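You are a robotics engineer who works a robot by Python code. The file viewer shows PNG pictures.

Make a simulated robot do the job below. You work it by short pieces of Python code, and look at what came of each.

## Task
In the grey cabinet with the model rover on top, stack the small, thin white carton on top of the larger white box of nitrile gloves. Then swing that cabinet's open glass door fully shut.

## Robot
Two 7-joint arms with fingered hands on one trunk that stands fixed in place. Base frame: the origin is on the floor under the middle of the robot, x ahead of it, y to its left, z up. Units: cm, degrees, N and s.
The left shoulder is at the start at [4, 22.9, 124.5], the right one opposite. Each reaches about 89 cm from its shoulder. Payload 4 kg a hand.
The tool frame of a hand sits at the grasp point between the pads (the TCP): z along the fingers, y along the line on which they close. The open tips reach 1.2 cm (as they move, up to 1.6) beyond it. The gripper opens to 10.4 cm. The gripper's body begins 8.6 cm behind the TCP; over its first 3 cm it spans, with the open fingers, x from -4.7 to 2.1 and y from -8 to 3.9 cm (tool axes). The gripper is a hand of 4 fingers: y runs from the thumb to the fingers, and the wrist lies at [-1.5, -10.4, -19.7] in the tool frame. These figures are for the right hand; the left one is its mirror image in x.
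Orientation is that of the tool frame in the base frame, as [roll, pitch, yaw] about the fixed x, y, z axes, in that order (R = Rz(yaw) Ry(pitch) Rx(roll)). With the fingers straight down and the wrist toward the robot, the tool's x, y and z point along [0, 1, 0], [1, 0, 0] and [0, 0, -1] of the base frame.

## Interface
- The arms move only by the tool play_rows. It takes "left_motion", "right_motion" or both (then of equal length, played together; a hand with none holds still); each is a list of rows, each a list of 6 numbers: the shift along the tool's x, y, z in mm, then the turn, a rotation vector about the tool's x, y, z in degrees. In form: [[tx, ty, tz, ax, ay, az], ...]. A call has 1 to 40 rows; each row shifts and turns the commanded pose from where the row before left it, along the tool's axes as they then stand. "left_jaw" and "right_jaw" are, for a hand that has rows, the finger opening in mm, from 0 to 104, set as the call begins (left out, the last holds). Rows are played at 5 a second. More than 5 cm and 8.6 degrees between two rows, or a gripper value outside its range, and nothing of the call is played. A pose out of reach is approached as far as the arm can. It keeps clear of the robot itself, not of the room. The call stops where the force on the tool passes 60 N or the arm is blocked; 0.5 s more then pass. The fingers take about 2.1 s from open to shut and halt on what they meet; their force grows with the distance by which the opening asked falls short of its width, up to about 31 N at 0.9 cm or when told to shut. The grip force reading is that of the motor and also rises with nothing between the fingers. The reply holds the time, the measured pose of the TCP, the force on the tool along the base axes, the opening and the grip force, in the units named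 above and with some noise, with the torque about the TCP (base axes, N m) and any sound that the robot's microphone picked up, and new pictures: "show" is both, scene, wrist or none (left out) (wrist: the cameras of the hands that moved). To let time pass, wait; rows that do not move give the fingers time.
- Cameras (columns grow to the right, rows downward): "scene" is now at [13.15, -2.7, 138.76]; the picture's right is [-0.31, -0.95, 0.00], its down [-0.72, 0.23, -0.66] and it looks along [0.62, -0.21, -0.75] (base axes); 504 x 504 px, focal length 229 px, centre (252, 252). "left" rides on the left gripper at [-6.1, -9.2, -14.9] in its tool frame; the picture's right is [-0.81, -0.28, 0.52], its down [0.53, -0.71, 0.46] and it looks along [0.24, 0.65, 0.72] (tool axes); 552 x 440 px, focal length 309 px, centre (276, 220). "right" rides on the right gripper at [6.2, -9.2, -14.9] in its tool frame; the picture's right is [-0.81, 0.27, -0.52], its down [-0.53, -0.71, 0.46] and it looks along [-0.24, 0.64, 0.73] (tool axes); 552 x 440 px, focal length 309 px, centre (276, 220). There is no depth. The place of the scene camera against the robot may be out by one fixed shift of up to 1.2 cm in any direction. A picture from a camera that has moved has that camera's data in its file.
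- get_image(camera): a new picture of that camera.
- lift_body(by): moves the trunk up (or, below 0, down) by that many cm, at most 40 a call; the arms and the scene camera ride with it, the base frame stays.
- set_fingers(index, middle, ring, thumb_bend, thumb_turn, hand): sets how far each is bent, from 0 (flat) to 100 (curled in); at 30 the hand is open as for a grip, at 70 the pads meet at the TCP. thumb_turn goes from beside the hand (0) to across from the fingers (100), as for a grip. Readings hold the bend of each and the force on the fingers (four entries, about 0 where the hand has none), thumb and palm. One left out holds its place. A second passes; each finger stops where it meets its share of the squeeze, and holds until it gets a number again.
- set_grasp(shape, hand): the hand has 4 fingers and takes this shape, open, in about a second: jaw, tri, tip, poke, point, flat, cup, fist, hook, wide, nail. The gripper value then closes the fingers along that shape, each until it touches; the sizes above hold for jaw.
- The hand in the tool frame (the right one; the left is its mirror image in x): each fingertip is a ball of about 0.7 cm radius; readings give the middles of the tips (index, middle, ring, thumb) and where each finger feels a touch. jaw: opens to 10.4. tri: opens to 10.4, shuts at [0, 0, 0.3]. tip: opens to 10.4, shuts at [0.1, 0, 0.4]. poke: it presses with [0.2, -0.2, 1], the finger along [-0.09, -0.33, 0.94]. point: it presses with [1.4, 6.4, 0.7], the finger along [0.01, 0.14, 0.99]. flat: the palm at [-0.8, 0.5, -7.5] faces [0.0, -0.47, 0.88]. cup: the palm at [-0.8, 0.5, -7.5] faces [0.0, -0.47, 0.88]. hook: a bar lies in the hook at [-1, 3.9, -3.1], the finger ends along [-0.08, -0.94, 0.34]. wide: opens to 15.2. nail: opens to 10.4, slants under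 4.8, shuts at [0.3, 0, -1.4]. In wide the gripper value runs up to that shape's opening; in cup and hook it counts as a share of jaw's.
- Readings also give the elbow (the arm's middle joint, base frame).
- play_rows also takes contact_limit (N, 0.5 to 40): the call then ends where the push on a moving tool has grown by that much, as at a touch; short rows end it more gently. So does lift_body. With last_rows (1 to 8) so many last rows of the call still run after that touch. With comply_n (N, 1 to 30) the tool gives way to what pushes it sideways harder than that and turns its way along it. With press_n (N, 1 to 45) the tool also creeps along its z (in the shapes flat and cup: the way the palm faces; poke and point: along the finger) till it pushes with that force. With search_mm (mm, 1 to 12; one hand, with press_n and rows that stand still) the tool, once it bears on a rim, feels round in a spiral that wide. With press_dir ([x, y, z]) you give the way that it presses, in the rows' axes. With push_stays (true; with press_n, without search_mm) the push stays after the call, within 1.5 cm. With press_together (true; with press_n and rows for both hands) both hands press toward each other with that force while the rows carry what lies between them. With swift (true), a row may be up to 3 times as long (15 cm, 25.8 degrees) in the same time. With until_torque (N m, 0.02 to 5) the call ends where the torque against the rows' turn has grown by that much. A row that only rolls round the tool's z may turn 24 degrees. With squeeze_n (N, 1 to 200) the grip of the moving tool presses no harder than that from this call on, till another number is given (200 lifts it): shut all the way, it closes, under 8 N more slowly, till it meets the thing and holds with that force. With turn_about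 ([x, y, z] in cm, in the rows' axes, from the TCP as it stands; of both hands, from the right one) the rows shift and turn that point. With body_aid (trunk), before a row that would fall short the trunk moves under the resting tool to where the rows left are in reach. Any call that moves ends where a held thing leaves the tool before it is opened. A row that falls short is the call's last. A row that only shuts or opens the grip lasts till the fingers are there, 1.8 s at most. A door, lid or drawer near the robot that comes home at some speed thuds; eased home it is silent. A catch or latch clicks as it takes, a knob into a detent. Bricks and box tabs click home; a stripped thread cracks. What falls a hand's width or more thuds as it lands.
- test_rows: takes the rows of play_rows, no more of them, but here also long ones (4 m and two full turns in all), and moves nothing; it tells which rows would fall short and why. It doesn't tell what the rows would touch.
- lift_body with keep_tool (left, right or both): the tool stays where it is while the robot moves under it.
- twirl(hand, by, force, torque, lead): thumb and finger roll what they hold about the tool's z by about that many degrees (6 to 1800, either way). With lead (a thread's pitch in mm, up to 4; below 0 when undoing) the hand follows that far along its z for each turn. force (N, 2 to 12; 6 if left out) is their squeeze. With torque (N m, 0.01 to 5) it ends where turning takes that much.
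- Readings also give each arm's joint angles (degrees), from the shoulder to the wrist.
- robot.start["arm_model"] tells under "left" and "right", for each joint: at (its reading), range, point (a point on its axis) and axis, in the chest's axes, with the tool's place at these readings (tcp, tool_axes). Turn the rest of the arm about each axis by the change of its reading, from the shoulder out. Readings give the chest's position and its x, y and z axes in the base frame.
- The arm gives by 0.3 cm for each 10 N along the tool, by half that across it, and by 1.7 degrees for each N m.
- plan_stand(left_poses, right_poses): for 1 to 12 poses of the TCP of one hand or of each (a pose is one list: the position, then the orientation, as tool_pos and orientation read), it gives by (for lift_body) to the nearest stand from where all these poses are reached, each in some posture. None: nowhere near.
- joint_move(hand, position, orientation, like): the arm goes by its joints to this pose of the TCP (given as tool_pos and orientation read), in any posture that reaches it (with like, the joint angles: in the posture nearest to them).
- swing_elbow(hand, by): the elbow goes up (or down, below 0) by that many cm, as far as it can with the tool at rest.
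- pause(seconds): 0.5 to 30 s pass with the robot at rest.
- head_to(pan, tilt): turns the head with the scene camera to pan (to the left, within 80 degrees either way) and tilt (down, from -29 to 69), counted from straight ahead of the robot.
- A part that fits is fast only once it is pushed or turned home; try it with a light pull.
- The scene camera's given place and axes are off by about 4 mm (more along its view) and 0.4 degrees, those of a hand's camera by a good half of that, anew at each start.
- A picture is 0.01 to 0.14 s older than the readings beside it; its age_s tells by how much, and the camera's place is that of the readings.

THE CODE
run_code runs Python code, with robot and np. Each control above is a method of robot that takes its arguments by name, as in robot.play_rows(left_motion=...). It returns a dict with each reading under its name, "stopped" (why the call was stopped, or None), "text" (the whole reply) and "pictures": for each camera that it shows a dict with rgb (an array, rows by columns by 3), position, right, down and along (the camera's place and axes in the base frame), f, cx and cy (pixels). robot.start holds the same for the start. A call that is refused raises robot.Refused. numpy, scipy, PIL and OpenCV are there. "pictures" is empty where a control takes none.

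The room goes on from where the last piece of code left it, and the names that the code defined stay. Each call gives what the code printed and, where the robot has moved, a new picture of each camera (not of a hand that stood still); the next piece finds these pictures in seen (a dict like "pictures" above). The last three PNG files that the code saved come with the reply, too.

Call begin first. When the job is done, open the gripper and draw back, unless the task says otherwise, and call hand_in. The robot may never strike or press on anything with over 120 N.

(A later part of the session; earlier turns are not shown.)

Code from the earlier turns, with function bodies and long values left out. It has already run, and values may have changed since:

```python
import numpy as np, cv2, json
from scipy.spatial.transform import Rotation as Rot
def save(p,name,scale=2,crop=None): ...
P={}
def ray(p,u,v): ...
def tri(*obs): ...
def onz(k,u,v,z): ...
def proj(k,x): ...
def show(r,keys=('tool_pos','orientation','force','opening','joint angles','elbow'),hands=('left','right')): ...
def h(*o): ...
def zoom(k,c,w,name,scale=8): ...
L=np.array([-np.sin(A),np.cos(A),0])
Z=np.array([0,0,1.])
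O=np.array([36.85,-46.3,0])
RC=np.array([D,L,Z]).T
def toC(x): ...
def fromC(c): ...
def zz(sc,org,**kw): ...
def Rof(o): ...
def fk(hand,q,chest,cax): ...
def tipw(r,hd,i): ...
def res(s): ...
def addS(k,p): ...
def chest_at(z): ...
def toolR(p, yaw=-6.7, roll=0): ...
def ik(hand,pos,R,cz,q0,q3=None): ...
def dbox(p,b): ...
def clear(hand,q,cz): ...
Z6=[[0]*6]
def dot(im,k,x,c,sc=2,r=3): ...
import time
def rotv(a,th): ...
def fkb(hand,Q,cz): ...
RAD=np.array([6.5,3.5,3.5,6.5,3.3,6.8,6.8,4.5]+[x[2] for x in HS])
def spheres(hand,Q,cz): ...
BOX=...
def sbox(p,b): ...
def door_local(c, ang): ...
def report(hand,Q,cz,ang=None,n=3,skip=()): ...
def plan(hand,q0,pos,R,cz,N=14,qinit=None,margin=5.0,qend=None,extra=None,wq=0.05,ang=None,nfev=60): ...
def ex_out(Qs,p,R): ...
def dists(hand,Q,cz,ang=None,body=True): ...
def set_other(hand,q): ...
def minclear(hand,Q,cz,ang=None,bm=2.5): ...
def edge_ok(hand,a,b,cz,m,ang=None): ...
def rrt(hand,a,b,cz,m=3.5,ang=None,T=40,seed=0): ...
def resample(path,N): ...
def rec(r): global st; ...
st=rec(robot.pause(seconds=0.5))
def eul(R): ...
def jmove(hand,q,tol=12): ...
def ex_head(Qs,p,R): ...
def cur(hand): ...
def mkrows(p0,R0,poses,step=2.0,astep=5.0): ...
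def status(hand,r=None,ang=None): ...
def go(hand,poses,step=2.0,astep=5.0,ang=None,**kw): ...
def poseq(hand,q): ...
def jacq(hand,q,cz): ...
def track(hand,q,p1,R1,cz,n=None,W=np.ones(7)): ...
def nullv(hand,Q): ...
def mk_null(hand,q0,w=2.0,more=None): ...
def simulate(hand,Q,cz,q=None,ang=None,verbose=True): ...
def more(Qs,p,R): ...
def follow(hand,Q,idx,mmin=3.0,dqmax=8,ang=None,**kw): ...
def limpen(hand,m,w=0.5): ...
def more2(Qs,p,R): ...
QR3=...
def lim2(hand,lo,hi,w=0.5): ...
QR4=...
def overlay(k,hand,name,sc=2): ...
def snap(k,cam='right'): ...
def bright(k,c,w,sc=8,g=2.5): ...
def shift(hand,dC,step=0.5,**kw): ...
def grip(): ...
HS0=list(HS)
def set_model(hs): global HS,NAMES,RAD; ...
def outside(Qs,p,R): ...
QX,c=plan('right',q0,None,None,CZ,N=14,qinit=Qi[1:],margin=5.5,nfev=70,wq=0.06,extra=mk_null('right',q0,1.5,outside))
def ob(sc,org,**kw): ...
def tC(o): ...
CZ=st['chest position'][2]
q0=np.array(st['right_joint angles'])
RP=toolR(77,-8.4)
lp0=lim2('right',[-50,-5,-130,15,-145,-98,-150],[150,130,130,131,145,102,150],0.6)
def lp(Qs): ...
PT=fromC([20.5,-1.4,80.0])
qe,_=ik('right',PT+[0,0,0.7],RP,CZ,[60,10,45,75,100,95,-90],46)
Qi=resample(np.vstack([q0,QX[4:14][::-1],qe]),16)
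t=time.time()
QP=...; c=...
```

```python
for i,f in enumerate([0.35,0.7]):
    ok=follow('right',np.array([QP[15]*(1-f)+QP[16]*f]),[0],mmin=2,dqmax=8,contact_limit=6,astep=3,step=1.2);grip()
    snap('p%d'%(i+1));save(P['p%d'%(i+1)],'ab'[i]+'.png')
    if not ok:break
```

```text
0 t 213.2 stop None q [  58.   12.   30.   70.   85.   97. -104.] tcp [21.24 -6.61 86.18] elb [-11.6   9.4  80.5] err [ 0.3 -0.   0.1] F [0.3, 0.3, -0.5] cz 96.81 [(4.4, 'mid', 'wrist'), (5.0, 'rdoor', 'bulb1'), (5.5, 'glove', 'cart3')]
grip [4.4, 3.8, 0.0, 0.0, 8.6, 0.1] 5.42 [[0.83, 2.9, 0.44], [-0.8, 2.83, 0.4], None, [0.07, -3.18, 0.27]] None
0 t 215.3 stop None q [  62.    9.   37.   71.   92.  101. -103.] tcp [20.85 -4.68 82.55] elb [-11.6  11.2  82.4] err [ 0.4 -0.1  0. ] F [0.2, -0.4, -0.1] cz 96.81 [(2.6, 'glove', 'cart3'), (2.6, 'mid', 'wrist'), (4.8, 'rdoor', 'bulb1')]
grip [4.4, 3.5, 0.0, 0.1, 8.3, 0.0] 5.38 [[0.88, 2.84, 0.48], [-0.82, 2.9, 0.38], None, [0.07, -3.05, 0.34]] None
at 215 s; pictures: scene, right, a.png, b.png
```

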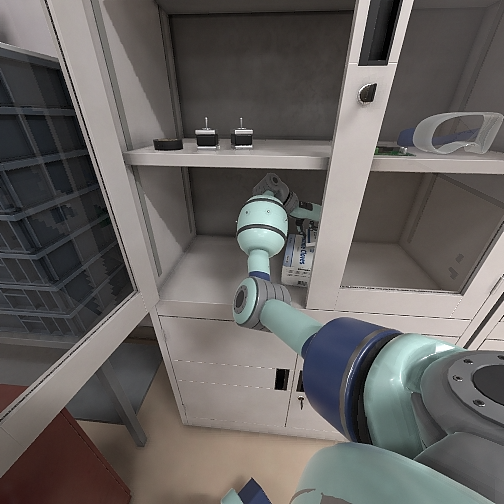

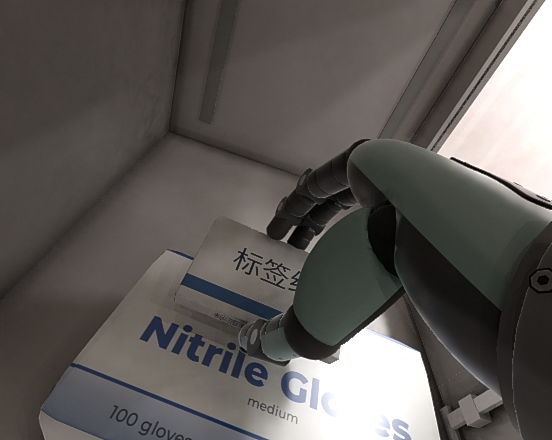

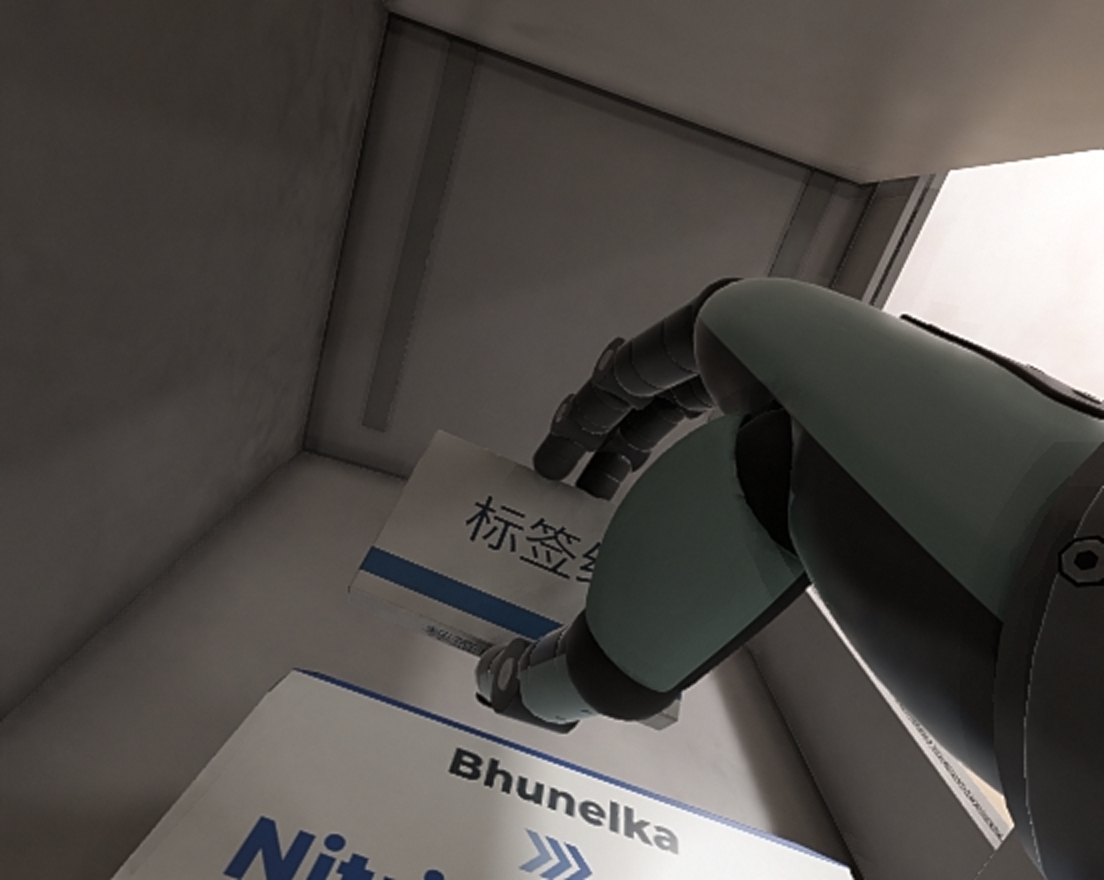

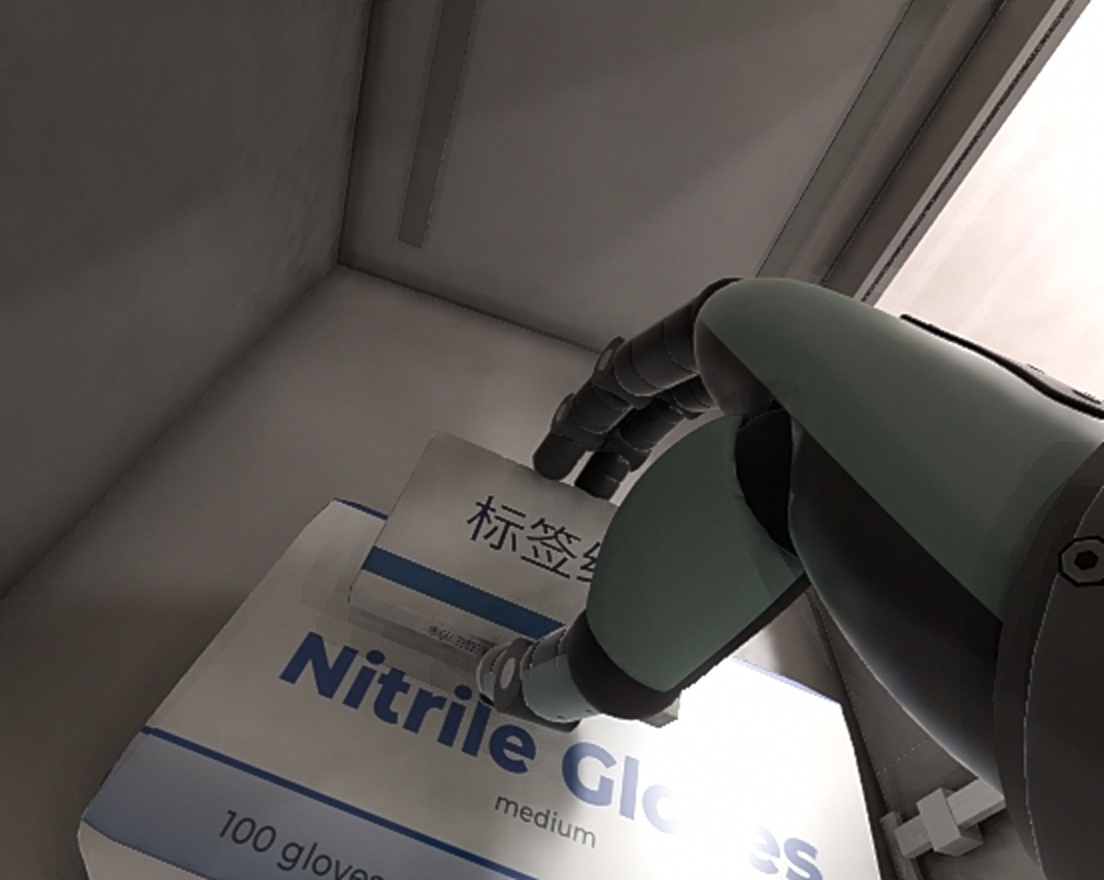

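```python
m=h(('p0',234,852),('p1',295,669),('p2',335,498));print('BR',toC(m[0]),m[1])
m=h(('p1',848,866),('p2',841,703));print('FR',toC(m[0]),m[1])
m=h(('p1',263,816),('p2',312,631));print('N top',toC(m[0]),m[1])
m=h(('p1',224,870),('p2',280,677));print('N bottom',toC(m[0]),m[1])
m=h(('p0',357,242),('p1',388,12));print('under mid',toC(m[0]),m[1])
for z in [77,77.5]: print(z,[toC(onz('p2',u/2,v/2,z)) for u,v in [(335,498),(841,703),(83,818)]])
```

```text
BR [28.16 -9.68 77.39] [0.02, 0.07, 0.06]
FR [ 5.49 -7.72 75.88] [0.03, 0.03]
N top [27.06 -4.49 76.53] [0.02, 0.02]
N bottom [27.26 -2.33 77.22] [0.01, 0.01]
under mid [ 41.86 -54.63 107.91] [0.01, 0.01]
77 [array([ 28.31, -10.11,  77.  ]), array([ 6.61, -6.82, 77.  ]), array([30.07,  1.98, 77.  ])]
77.5 [array([28.21, -9.62, 77.5 ]), array([ 7.09, -6.44, 77.5 ]), array([29.91,  2.14, 77.5 ])]
at 215 s; pictures: none, as the robot has not moved
```

```python
p1=fromC([19.5,-1.9,79.7]);T=track('right',st['right_joint angles'],p1,RP,CZ);report('right',T[[0,len(T)//2,-1]],CZ,n=4)
T2=track('right',T[-1],p1-[0,0,1.2],RP,CZ);report('right',T2[[-1]],CZ,n=4)
if minclear('right',T,CZ).min()>0.3 and T[:,5].max()<108:
    r=go('right',[(p1,RP)],step=0.6,astep=1.5,contact_limit=4);grip()
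    snap('p3');save(P['p3'],'a.png')
```

```text
0 [  62    9   37   71   92  101 -103] tcp [21.2 -4.5 82.6] elb [-12.  11.  82.] [(2.6, 'glove', 'cart3'), (2.6, 'mid', 'wrist'), (4.8, 'rdoor', 'bulb1'), (5.3, 'm2', 'wrist')]
1 [  63    7   41   74   95  103 -104] tcp [20.2 -3.  80.9] elb [-12.  12.  83.] [(1.4, 'glove', 'cart3'), (2.0, 'mid', 'wrist'), (4.7, 'rdoor', 'bulb1'), (5.0, 'm2', 'wrist')]
2 [  64    6   44   76   98  104 -105] tcp [19.5 -1.9 79.7] elb [-12.  13.  83.] [(0.5, 'glove', 'cart1'), (1.8, 'mid', 'wrist'), (4.5, 'rdoor', 'bulb1'), (5.3, 'm2', 'wrist')]
0 [  63    6   44   76   98  104 -104] tcp [19.5 -1.9 78.5] elb [-13.  13.  82.] [(-0.7, 'glove', 'cart1'), (3.0, 'mid', 'wrist'), (4.5, 'rdoor', 'bulb1'), (5.5, 'bot', 'cart1')]
t 217.8 stop None q [  64.    6.   44.   75.   98.  104. -104.] tcp [19.62 -1.97 79.68] elb [-12.1  12.8  83.4] err [ 0.4 -0.1  0.1] F [0.1, 0.3, 0.0] cz 96.81 [(0.6, 'glove', 'cart2'), (1.7, 'mid', 'wrist'), (4.5, 'rdoor', 'bulb1')]
grip [3.9, 4.0, 0.0, 0.0, 8.1, 0.1] 5.38 [[0.74, 2.88, 0.6], [-0.81, 2.88, 0.4], None, [0.09, -2.99, 0.31]] None
at 218 s; pictures: scene, right, a.png
```

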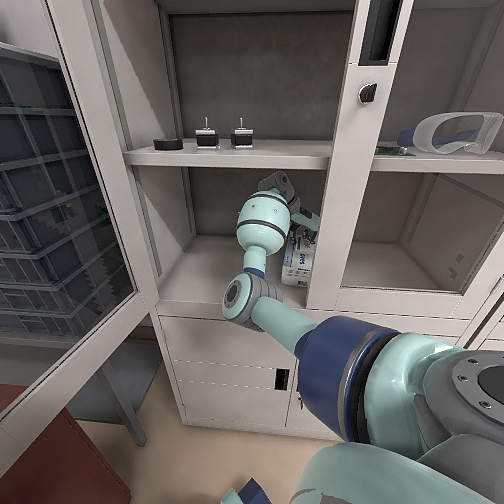

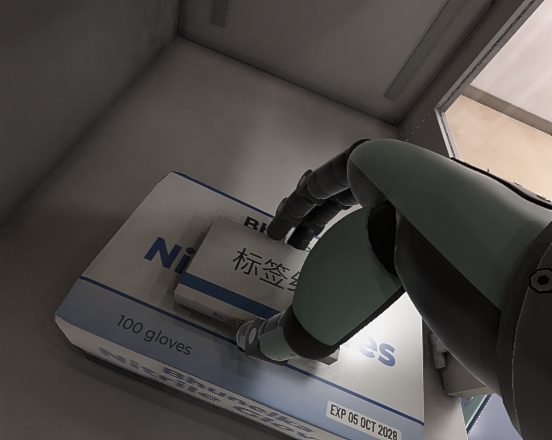

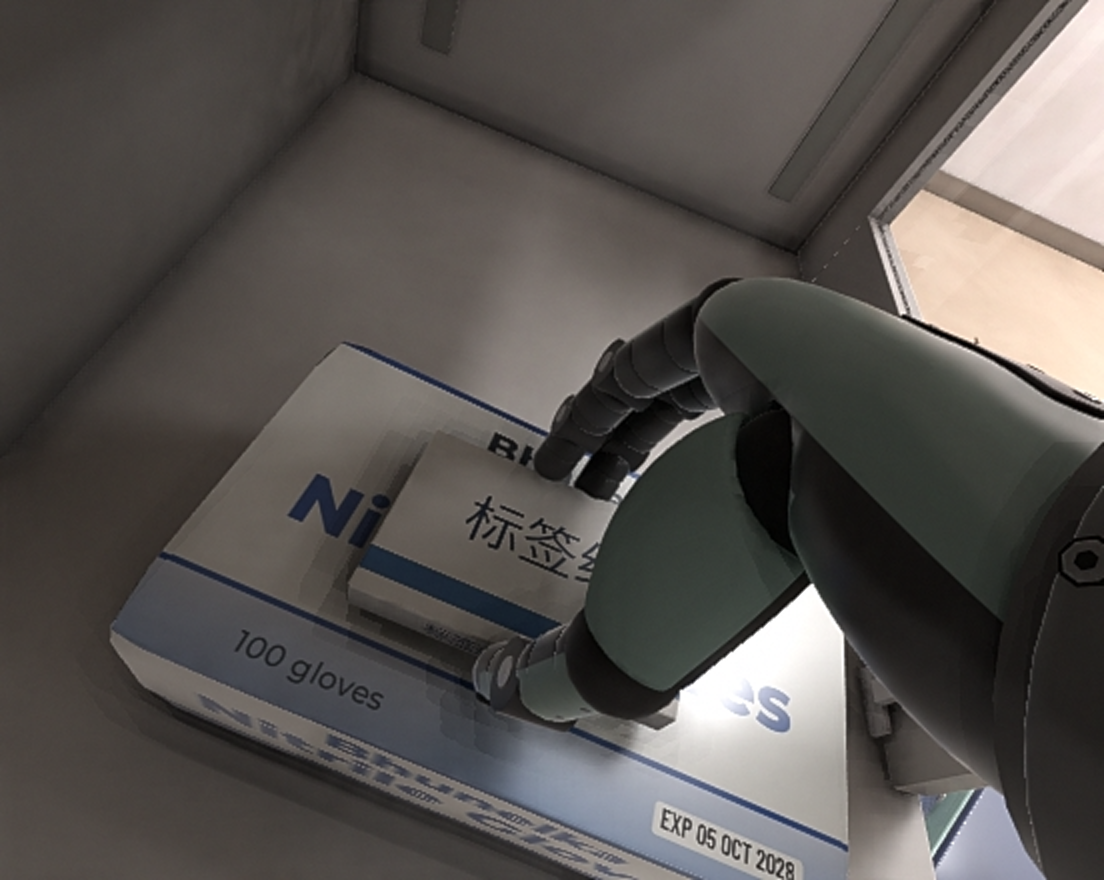

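```python
r=shift('right',[0,0,-2.0],step=0.12,contact_limit=2.5)
r=rec(robot.pause(seconds=0.8));grip();status('right')
snap('p4');save(P['p4'],'a.png')
```

```text
t 219.5 stop stopped in row 6 (right hand): the force on the tool changed by as much as was asked; the commanded pose now lies on the row's line, as far along as the tool got q [  64.    6.   44.   75.   98.  104. -104.] tcp [19.5  -2.06 79.27] elb [-12.2  12.8  83.2] err [0.6 0.  0.1] F [-1.3, 0.5, 0.8] cz 96.81 [(0.1, 'glove', 'cart2'), (2.1, 'mid', 'wrist'), (4.6, 'rdoor', 'bulb1')]
grip [4.3, 4.2, 0.1, 0.0, 8.1, 0.1] 5.35 [[0.83, 2.84, 0.55], [-0.82, 2.88, 0.43], None, [0.09, -3.03, 0.22]] [-0.3, 0.25, 1.06]
t 220.3 stop None q [  64.    6.   44.   75.   98.  104. -104.] tcp [19.52 -2.08 79.27] elb [-12.2  12.8  83.2] err [0.6 0.  0.1] F [0.1, 0.3, 0.7] cz 96.81 [(0.1, 'glove', 'cart2'), (2.1, 'mid', 'wrist'), (4.6, 'rdoor', 'bulb1')]
at 220 s; pictures: scene, right, a.png
```

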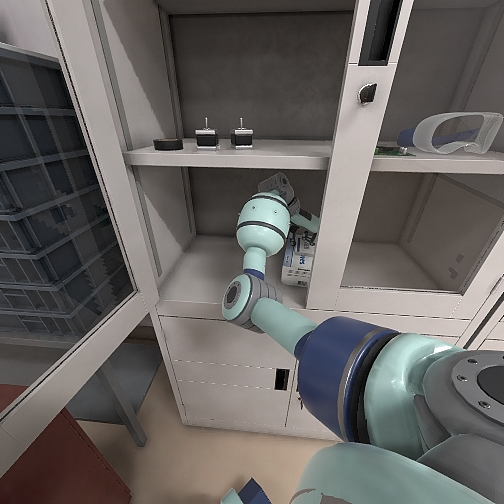

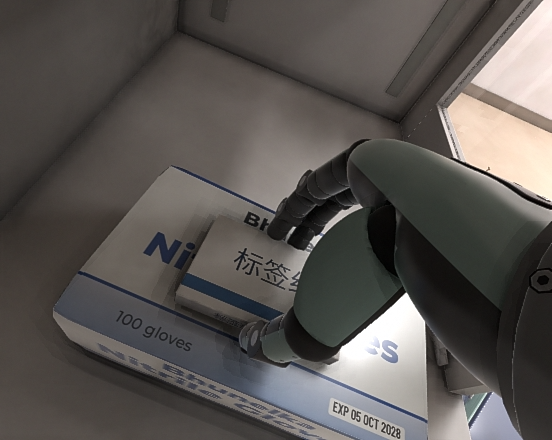

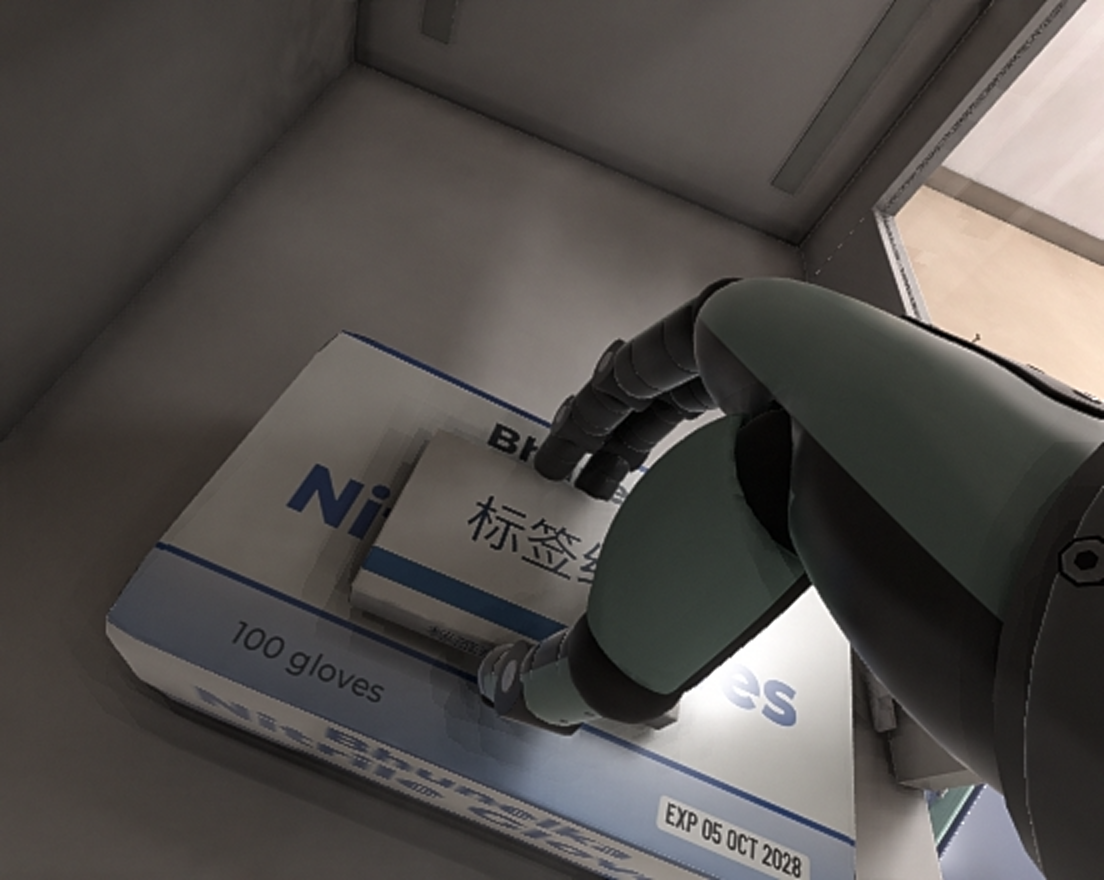

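```python
r=rec(robot.play_rows(right_motion=Z6*4,right_jaw=61));grip();status('right')
r=rec(robot.play_rows(right_motion=Z6*4,right_jaw=80));grip();status('right')
snap('p5');save(P['p5'],'a.png')
```

```text
grip [0.0, 0.2, 0.0, 0.0, 0.0, 0.0] 6.17 None [0.04, -0.03, 0.54]
t 221.8 stop None q [  64.    6.   44.   75.   98.  104. -104.] tcp [19.53 -2.06 79.24] elb [-12.2  12.8  83.2] err [0.6 0.  0.1] F [-1.0, 0.5, 0.1] cz 96.81 [(0.1, 'glove', 'cart2'), (2.1, 'mid', 'wrist'), (4.6, 'rdoor', 'bulb1')]
grip [0.0, 0.3, 0.1, 0.1, 0.0, 0.1] 8.02 None [-0.16, -0.03, 0.32]
t 223.2 stop None q [  64.    6.   44.   75.   98.  104. -104.] tcp [19.52 -2.07 79.24] elb [-12.2  12.8  83.2] err [0.5 0.  0.1] F [1.1, 0.3, 0.7] cz 96.81 [(0.1, 'glove', 'cart2'), (2.1, 'mid', 'wrist'), (4.6, 'rdoor', 'bulb1')]
at 223 s; pictures: scene, right, a.png
```

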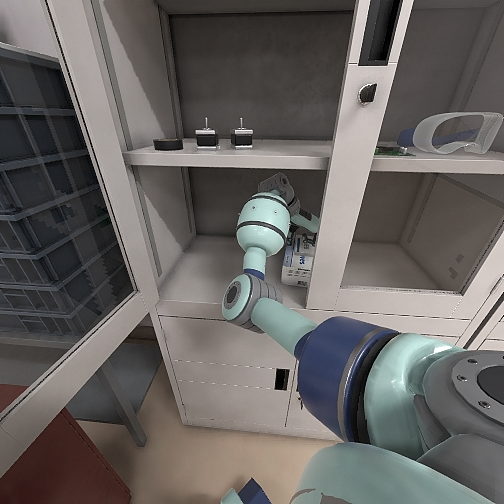

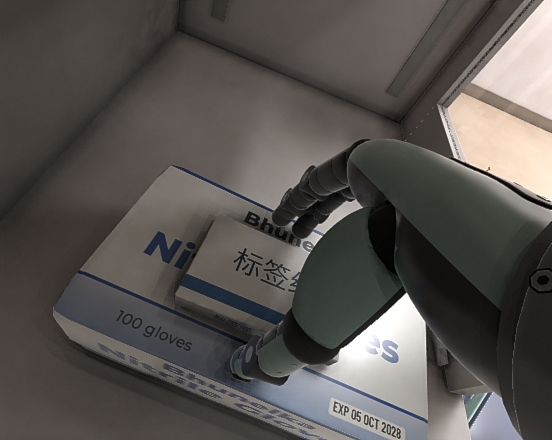

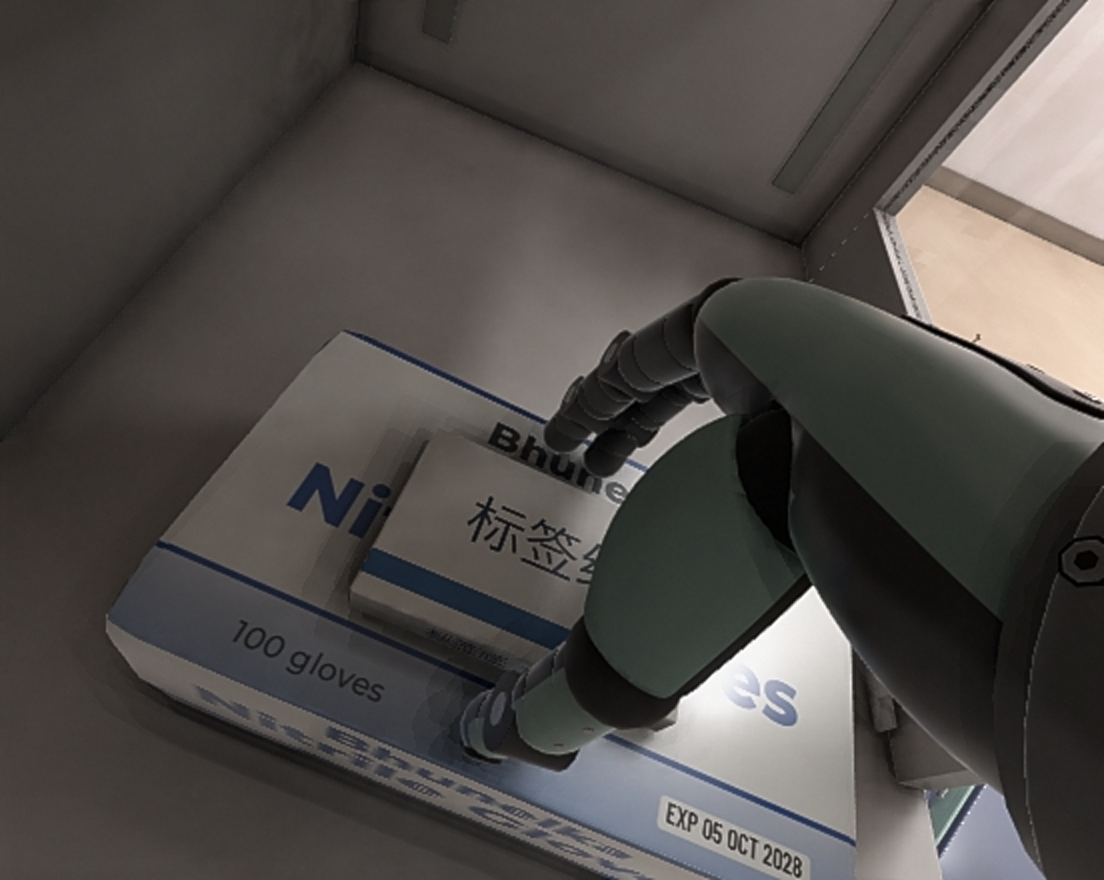

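```python
set_model(HS0[:5]+[('fing',[-0.6,4.4,-3.6],2.6),('thumb',[0,-4.8,-4],1.8),('tipf',[0,4.7,0.3],1.0),('tipt',[0,-4.7,0.3],0.8)])
BOX['glove']=([7,-10,70],[31,5.0,77.8]);BOX['carton']=([14.3,-5.7,77],[24.7,1.6,79.5])
p0,R0=cur('right');th=np.array([0,-4.75,0.3]);tw=p0+R0@th
poses=[]
for up,a in [(0.6,0),(1.4,4),(2.4,9),(3.6,15)]:
    R1=R0@Rot.from_euler('x',-a,degrees=True).as_matrix()
    if (R1[:,1]@Z)<-1e-2: R1=R0@Rot.from_euler('x',a,degrees=True).as_matrix()
    poses.append((tw+Z*up+L*0.05*a/4-R1@th,R1))
q=st['right_joint angles']
for p1,R1 in poses:
    q=track('right',q,p1,R1,CZ)[-1];report('right',q,CZ,n=4)
r=go('right',poses,step=0.5,astep=2,contact_limit=4)
snap('p6');save(P['p6'],'a.png')
```

```text
0 [  64    6   44   76   97  104 -105] tcp [19.5 -2.1 79.8] elb [-12.  13.  83.] [(0.0, 'carton', 'tipf'), (0.7, 'glove', 'tipf'), (1.7, 'mid', 'wrist'), (4.4, 'rdoor', 'bulb1')]
0 [  64    6   42   74   95  105 -104] tcp [19.4 -2.  81. ] elb [-12.  13.  84.] [(0.5, 'carton', 'tipt'), (1.3, 'mid', 'wrist'), (1.8, 'glove', 'tipt'), (4.3, 'm2', 'wrist')]
0 [  65    7   39   71   91  106 -103] tcp [19.4 -1.8 82.4] elb [-12.  13.  84.] [(1.0, 'mid', 'wrist'), (1.4, 'carton', 'tipt'), (2.8, 'glove', 'tipt'), (3.4, 'm2', 'wrist')]
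0 [  66    8   36   67   87  108 -102] tcp [19.3 -1.6 84. ] elb [-11.  13.  85.] [(0.8, 'mid', 'wrist'), (2.5, 'carton', 'tipt'), (2.9, 'm2', 'wrist'), (4.0, 'glove', 'tipt')]
t 226.1 stop None q [  67.    8.   37.   66.   87.  107. -101.] tcp [19.15 -1.52 84.02] elb [-11.4  12.8  84.9] err [ 0.5 -0.1  0.1] F [0.0, 0.4, 0.5] cz 96.81 [(0.6, 'mid', 'wrist'), (2.7, 'carton', 'tipt'), (2.7, 'm2', 'wrist')]
at 226 s; pictures: scene, right, a.png
```

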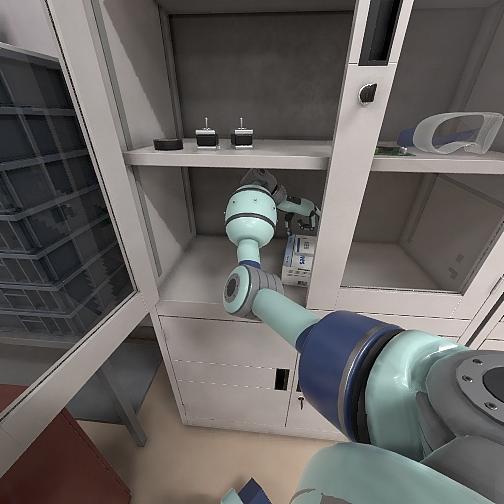

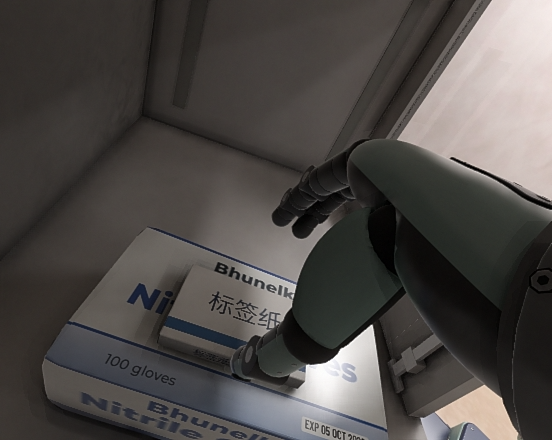

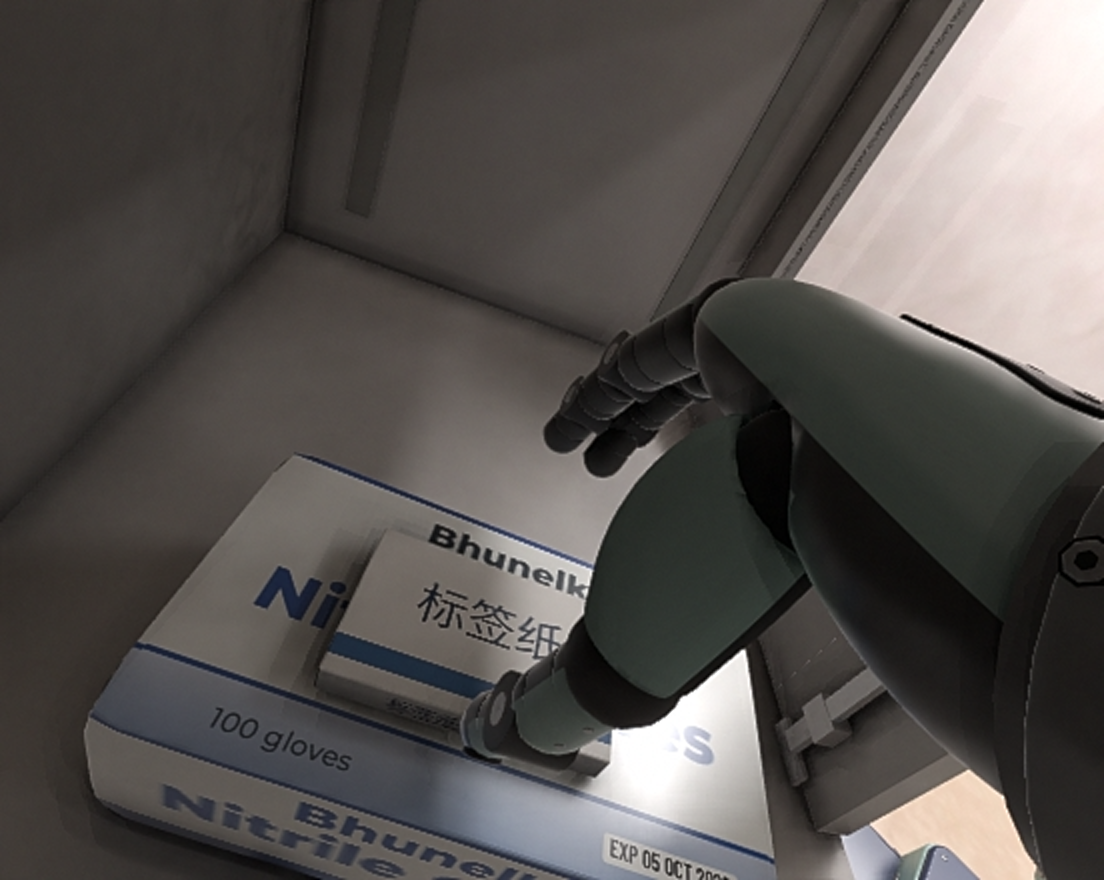

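```python
Qback=np.vstack([st['right_joint angles'],QP[15]*0.65+QP[16]*0.35,QP[::-1][1:]])
print(simulate('right',Qback,CZ))
ok=follow('right',Qback,[1,2],mmin=0.4,dqmax=8,contact_limit=6,astep=3,step=1.5)
if ok:
    r=rec(robot.play_rows(right_motion=Z6*3,right_jaw=45))
    set_model(HS0[:5]+[('fing',[-0.6,3.6,-3.6],2.6),('thumb',[0,-4.2,-4],1.8),('tipf',[0,3.0,0.3],1.6),('tipt',[0,-3.0,0.3],1.0)])
    ok=follow('right',Qback,range(3,len(Qback)),mmin=3,dqmax=8,contact_limit=8,astep=5,step=2)
```

```text
1 [0.  0.1 0. ] 0.6 | 2 [0.  0.1 0. ] 3.1 | 3 [0.  0.1 0. ] 4.2 | 4 [0.1 0.2 0. ] 4.2 | 5 [0.1 0.2 0. ] 4.5 | 6 [0.1 0.3 0. ] 4.6 | 7 [0.1 0.3 0. ] 4.7 | 8 [ 0.1  0.4 -0. ] 4.6 | 9 [ 0.1  0.5 -0. ] 4.4 | 10 [ 0.1  0.5 -0. ] 4.3 | 11 [ 0.1  0.6 -0.1] 4.2 | 12 [ 0.   0.6 -0.1] 4.2 | 13 [-0.   0.6 -0.1] 4.3 | 14 [-0.1  0.6 -0.2] 4.2 | 15 [-0.1  0.6 -0.2] 4.6 | 16 [-0.2  0.7 -0.2] 5.7 | 17 [-0.2  0.7 -0.2] 8.8 | 
0.5896862099758664
1 t 229.0 stop None q [  58.   11.   31.   70.   83.   96. -104.] tcp [21.34 -6.64 86.14] elb [-11.7  10.   80.8] err [0.3 0.1 0.1] F [0.3, 0.1, 0.1] cz 96.81 [(3.2, 'carton', 'tipt'), (4.5, 'mid', 'wrist'), (4.9, 'glove', 'tipt')]
2 t 230.9 stop None q [  53.   14.   23.   70.   76.   93. -105.] tcp [21.02 -6.69 89.99] elb [-12.    8.   78.6] err [ 0.3 -0.   0. ] F [-0.1, 0.3, 0.6] cz 96.86 [(5.0, 'glove', 'bulb1'), (5.3, 'rdoor', 'bulb1'), (6.0, 'carton', 'tipt')]
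3 t 234.8 stop None q [  48.   14.   17.   72.   68.   92. -102.] tcp [19.07 -4.49 92.78] elb [-13.3   6.9  76.1] err [ 0.3  0.1 -0. ] F [0.5, 0.7, 0.3] cz 96.86 [(4.4, 'glove', 'bulb1'), (5.0, 'mid', 'knuck'), (5.7, 'bot', 'bulb1')]
4 t 236.2 stop None q [ 46.  13.  16.  77.  66.  94. -99.] tcp [16.83 -4.6  93.48] elb [-14.1   6.6  75. ] err [ 0.2  0.  -0.1] F [0.4, 0.2, -0.4] cz 96.86 [(4.7, 'glove', 'bulb1'), (4.9, 'mid', 'knuck'), (5.2, 'bot', 'bulb1')]
5 t 237.1 stop None q [ 43.  13.  17.  83.  68.  93. -94.] tcp [15.71 -5.38 93.43] elb [-15.    6.4  73.9] err [ 0.3 -0.   0.1] F [-0.4, 0.4, 0.6] cz 96.86 [(5.0, 'mid', 'knuck'), (5.2, 'bot', 'bulb1'), (5.3, 'glove', 'bulb1')]
6 t 238.0 stop None q [ 42.  12.  16.  88.  74.  90. -91.] tcp [16.26 -4.71 93.82] elb [-15.6   6.1  73.1] err [ 0.3 -0.   0. ] F [0.2, 0.7, -0.5] cz 96.84 [(5.0, 'mid', 'knuck'), (5.2, 'rdoor', 'knuck'), (5.3, 'bot', 'bulb1')]
7 t 239.2 stop None q [ 39.  11.  16.  93.  79.  85. -90.] tcp [17.32 -3.44 93.87] elb [-16.6   5.8  72. ] err [0.3 0.  0.1] F [-0.5, 0.6, -0.7] cz 96.84 [(5.1, 'bot', 'bulb1'), (5.1, 'mid', 'knuck'), (5.3, 'rdoor', 'palm')]
8 t 240.3 stop None q [ 36.  12.  14.  97.  85.  81. -93.] tcp [17.82 -1.95 93.89] elb [-17.1   4.6  71. ] err [ 0.3 -0.1  0.1] F [0.9, 0.0, 0.3] cz 96.85 [(4.9, 'mid', 'knuck'), (5.1, 'bot', 'bulb1'), (5.2, 'rdoor', 'palm')]
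9 t 241.5 stop None q [ 34.  12.  12. 100.  87.  77. -97.] tcp [17.97 -0.14 93.88] elb [-18.1   3.9  70. ] err [0.2 0.1 0.1] F [0.2, -0.1, -0.9] cz 96.85 [(4.8, 'mid', 'knuck'), (4.9, 'bot', 'bulb1'), (5.5, 'rdoor', 'palm')]
10 t 243.1 stop None q [  30.   12.    9.  104.   86.   73. -104.] tcp [16.26  2.32 93.8 ] elb [-19.7   2.8  68.4] err [ 0.3 -0.1  0. ] F [-0.3, -0.8, -0.2] cz 96.85 [(4.8, 'mid', 'fing'), (4.9, 'bot', 'bulb1'), (5.6, 'rdoor', 'knuck')]
11 t 244.9 stop None q [  27.   12.    4.  105.   83.   72. -111.] tcp [14.6   5.55 93.66] elb [-20.7   1.9  67.5] err [ 0.3  0.  -0. ] F [-0.2, 0.1, 0.3] cz 96.77 [(4.9, 'bot', 'bulb2'), (4.9, 'mid', 'fing'), (6.9, 'rdoor', 'knuck')]
12 t 247.1 stop None q [  24.   12.   -1.  104.   75.   72. -114.] tcp [12.    8.86 93.38] elb [-21.8   1.5  66.7] err [0.3 0.1 0.1] F [1.0, -0.2, 0.6] cz 96.77 [(4.9, 'bot', 'bulb2'), (5.1, 'mid', 'fing'), (8.1, 'm2', 'fing')]
13 t 249.4 stop None q [  22.   12.   -7.  106.   68.   74. -116.] tcp [ 8.08 11.27 93.77] elb [-22.8   0.7  66. ] err [ 0.3 -0.   0.1] F [-0.4, 0.6, 0.4] cz 96.83 [(5.1, 'mid', 'fing'), (6.1, 'bot', 'bulb2'), (8.3, 'door', 'cam')]
14 t 251.8 stop None q [  20.   12.  -10.  108.   60.   76. -116.] tcp [ 3.5  12.2  94.72] elb [-24.   -0.   65.3] err [ 0.3 -0.1 -0.1] F [0.5, 0.4, -0.7] cz 96.83 [(5.2, 'mid', 'fing'), (7.5, 'door', 'cam'), (7.9, 'bot', 'bulb2')]
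15 t 254.0 stop None q [  17.   13.  -14.  112.   56.   80. -112.] tcp [-0.73 12.06 95.3 ] elb [-24.7  -1.2  64.8] err [ 0.2 -0.1  0. ] F [-0.3, 0.3, -1.2] cz 96.79 [(6.0, 'mid', 'tipf'), (7.8, 'door', 'cam'), (9.3, 'left', 'cam')]
16 t 256.1 stop None q [  15.   13.  -16.  118.   53.   84. -107.] tcp [-4.25 10.24 96.13] elb [-25.5  -1.9  64.3] err [ 0.2  0.  -0. ] F [0.0, 0.1, 0.6] cz 96.75 [(8.2, 'mid', 'tipf'), (9.0, 'door', 'cam'), (9.4, 'chest', 'elb')]
17 t 258.0 stop None q [  14.   13.  -18.  124.   53.   89. -100.] tcp [-7.21  8.07 96.47] elb [-26.2  -2.7  64. ] err [ 0.3  0.  -0.2] F [0.1, -0.4, 0.3] cz 96.77 [(9.0, 'chest', 'elb'), (9.1, 'rdoor', 'tipf'), (10.7, 'door', 'cam')]
at 258 s; pictures: scene, right
```

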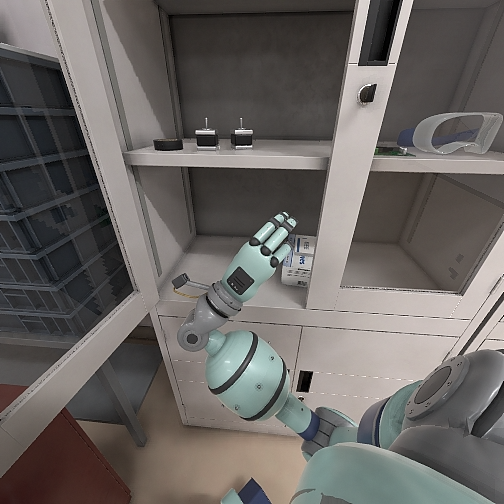

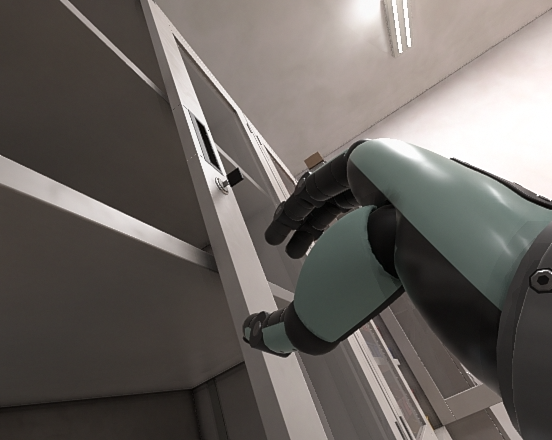

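```python
print([(cz,float(minclear('right',st['right_joint angles'],cz).round(1)[0])) for cz in range(96,124,4)])
r=rec(robot.lift_body(by=120-st['chest position'][2],contact_limit=8));status('right')
snap('k0','scene');zoom('k0',fromC([20,0,75]),50,'a.png',8)
CZ=st['chest position'][2];q0=np.array(st['right_joint angles'])
lpR=lim2('right',[-50,12,-130,15,-145,-98,-150],[150,130,130,130,145,101,150],0.6)
def tucked(Qs,p,R):
    S,_,_=spheres('right',Qs[:,-1],CZ);c=(S-O)@RC
    return np.concatenate([np.maximum(0,c[...,1]+RAD+8)[:,1:]*1.5,lpR(Qs)],1)
Qi=resample(np.vstack([q0,QR4[0:7][::-1],QR3[3:7][::-1]]),14)
QT,c=plan('right',q0,None,None,CZ,N=14,qinit=Qi[1:],margin=7,nfev=70,wq=0.06,extra=mk_null('right',q0,1.5,tucked))
print(c);report('right',QT,CZ);print(simulate('right',QT,CZ))
```

```text
[(96, 9.1), (100, 9.1), (104, 7.7), (108, 6.8), (112, 7.0), (116, 8.7), (120, 9.1)]
t 273.1 stop None q [  13.   14.  -18.  125.   53.   89. -100.] tcp [ -7.09   8.06 119.62] elb [-26.2  -2.8  87.2] err [-0.  0. -0.] F [0.8, -0.4, -1.2] cz 119.95 [(9.0, 'rdoor', 'tipf'), (9.1, 'chest', 'elb'), (9.5, 'key', 'tipf')]
a.png k0 origin 241 257 scale 8
1.7474213115849502
0 [  13   14  -18  125   53   89 -100] tcp [ -7.1   8.  119.6] elb [-26.  -3.  87.] [(9.0, 'rdoor', 'tipf'), (9.1, 'chest', 'elb'), (9.5, 'key', 'tipf')]
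1 [   9   14  -14  126   48   92 -105] tcp [ -9.    3.9 118.1] elb [-28.  -5.  87.] [(7.1, 'key', 'tipt'), (7.3, 'rdoor', 'tipt'), (8.8, 'chest', 'elb')]
2 [   4   14  -10  127   42   94 -110] tcp [-11.4   0.4 116.8] elb [-29.  -7.  86.] [(6.2, 'key', 'tipt'), (8.1, 'rdoor', 'tipt'), (8.6, 'chest', 'elb')]
3 [  -1   14   -6  128   36   96 -115] tcp [-13.9  -2.4 115.9] elb [-31. -10.  86.] [(8.2, 'key', 'tipt'), (8.7, 'chest', 'elb'), (9.2, 'mid', 'cam')]
4 [  -6   14   -2  129   31   97 -120] tcp [-16.5  -4.4 115.1] elb [-33. -12.  86.] [(8.7, 'chest', 'elb'), (9.0, 'mid', 'cam'), (11.0, 'key', 'tipt')]
5 [ -12   14    3  130   26   98 -124] tcp [-18.9  -5.8 114.6] elb [-36. -14.  86.] [(8.6, 'chest', 'elb'), (9.0, 'rdoor', 'cam'), (9.3, 'mid', 'cam')]
6 [ -17   13    7  130   21   98 -128] tcp [-21.   -6.7 114.2] elb [-38. -16.  86.] [(7.4, 'rdoor', 'cam'), (8.4, 'chest', 'elb'), (10.0, 'mid', 'cam')]
7 [ -21   12   12  130   17   97 -132] tcp [-22.6  -7.3 114.1] elb [-40. -17.  87.] [(7.0, 'rdoor', 'cam'), (8.3, 'chest', 'elb'), (10.7, 'mid', 'cam')]
8 [ -25   12   17  130   14   96 -135] tcp [-23.6  -7.9 114.4] elb [-41. -19.  88.] [(7.1, 'rdoor', 'cam'), (8.4, 'chest', 'elb'), (10.9, 'mid', 'cam')]
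9 [ -27   12   23  130   12   95 -138] tcp [-24.1  -8.6 114.8] elb [-42. -20.  88.] [(7.0, 'rdoor', 'cam'), (8.7, 'chest', 'elb'), (10.7, 'mid', 'cam')]
10 [ -29   12   29  129   10   94 -140] tcp [-24.2  -9.3 115.2] elb [-43. -21.  89.] [(7.0, 'rdoor', 'cam'), (9.0, 'chest', 'elb'), (10.6, 'mid', 'cam')]
11 [ -31   12   34  128   10   92 -142] tcp [-23.8 -10.2 115.6] elb [-43. -22.  89.] [(7.0, 'rdoor', 'cam'), (9.3, 'chest', 'elb'), (10.5, 'mid', 'cam')]
12 [ -32   12   39  127   10   91 -144] tcp [-23.2 -11.5 115.8] elb [-44. -23.  90.] [(7.0, 'rdoor', 'cam'), (9.6, 'chest', 'elb'), (10.4, 'mid', 'cam')]
13 [ -33   12   44  125   11   91 -145] tcp [-22.4 -13.1 116. ] elb [-44. -23.  90.] [(7.0, 'rdoor', 'cam'), (9.8, 'chest', 'elb'), (10.3, 'mid', 'cam')]
14 [ -34   12   48  123   12   90 -145] tcp [-21.6 -15.  116.1] elb [-44. -24.  91.] [(7.1, 'rdoor', 'cam'), (10.0, 'chest', 'elb'), (10.4, 'mid', 'cam')]
1 [ 0. -0.  0.] 7.1 | 2 [ 0. -0.  0.] 6.2 | 3 [ 0.  -0.1  0. ] 6.2 | 4 [ 0.  -0.1  0. ] 8.2 | 5 [ 0.  -0.1  0. ] 9.0 | 6 [-0.  -0.1  0. ] 7.4 | 7 [-0.  -0.1  0. ] 6.9 | 8 [-0.  -0.1  0. ] 7.0 | 9 [-0.  -0.1  0.1] 7.0 | 10 [-0.1 -0.1  0.1] 7.0 | 11 [-0.1 -0.1  0.1] 7.0 | 12 [-0.1 -0.1  0.1] 7.0 | 13 [-0.1 -0.1  0.1] 7.0 | 14 [-0.1 -0.1  0.1] 7.0 | 
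6.189546350911883
at 273 s; pictures: scene, right, left, a.png
```

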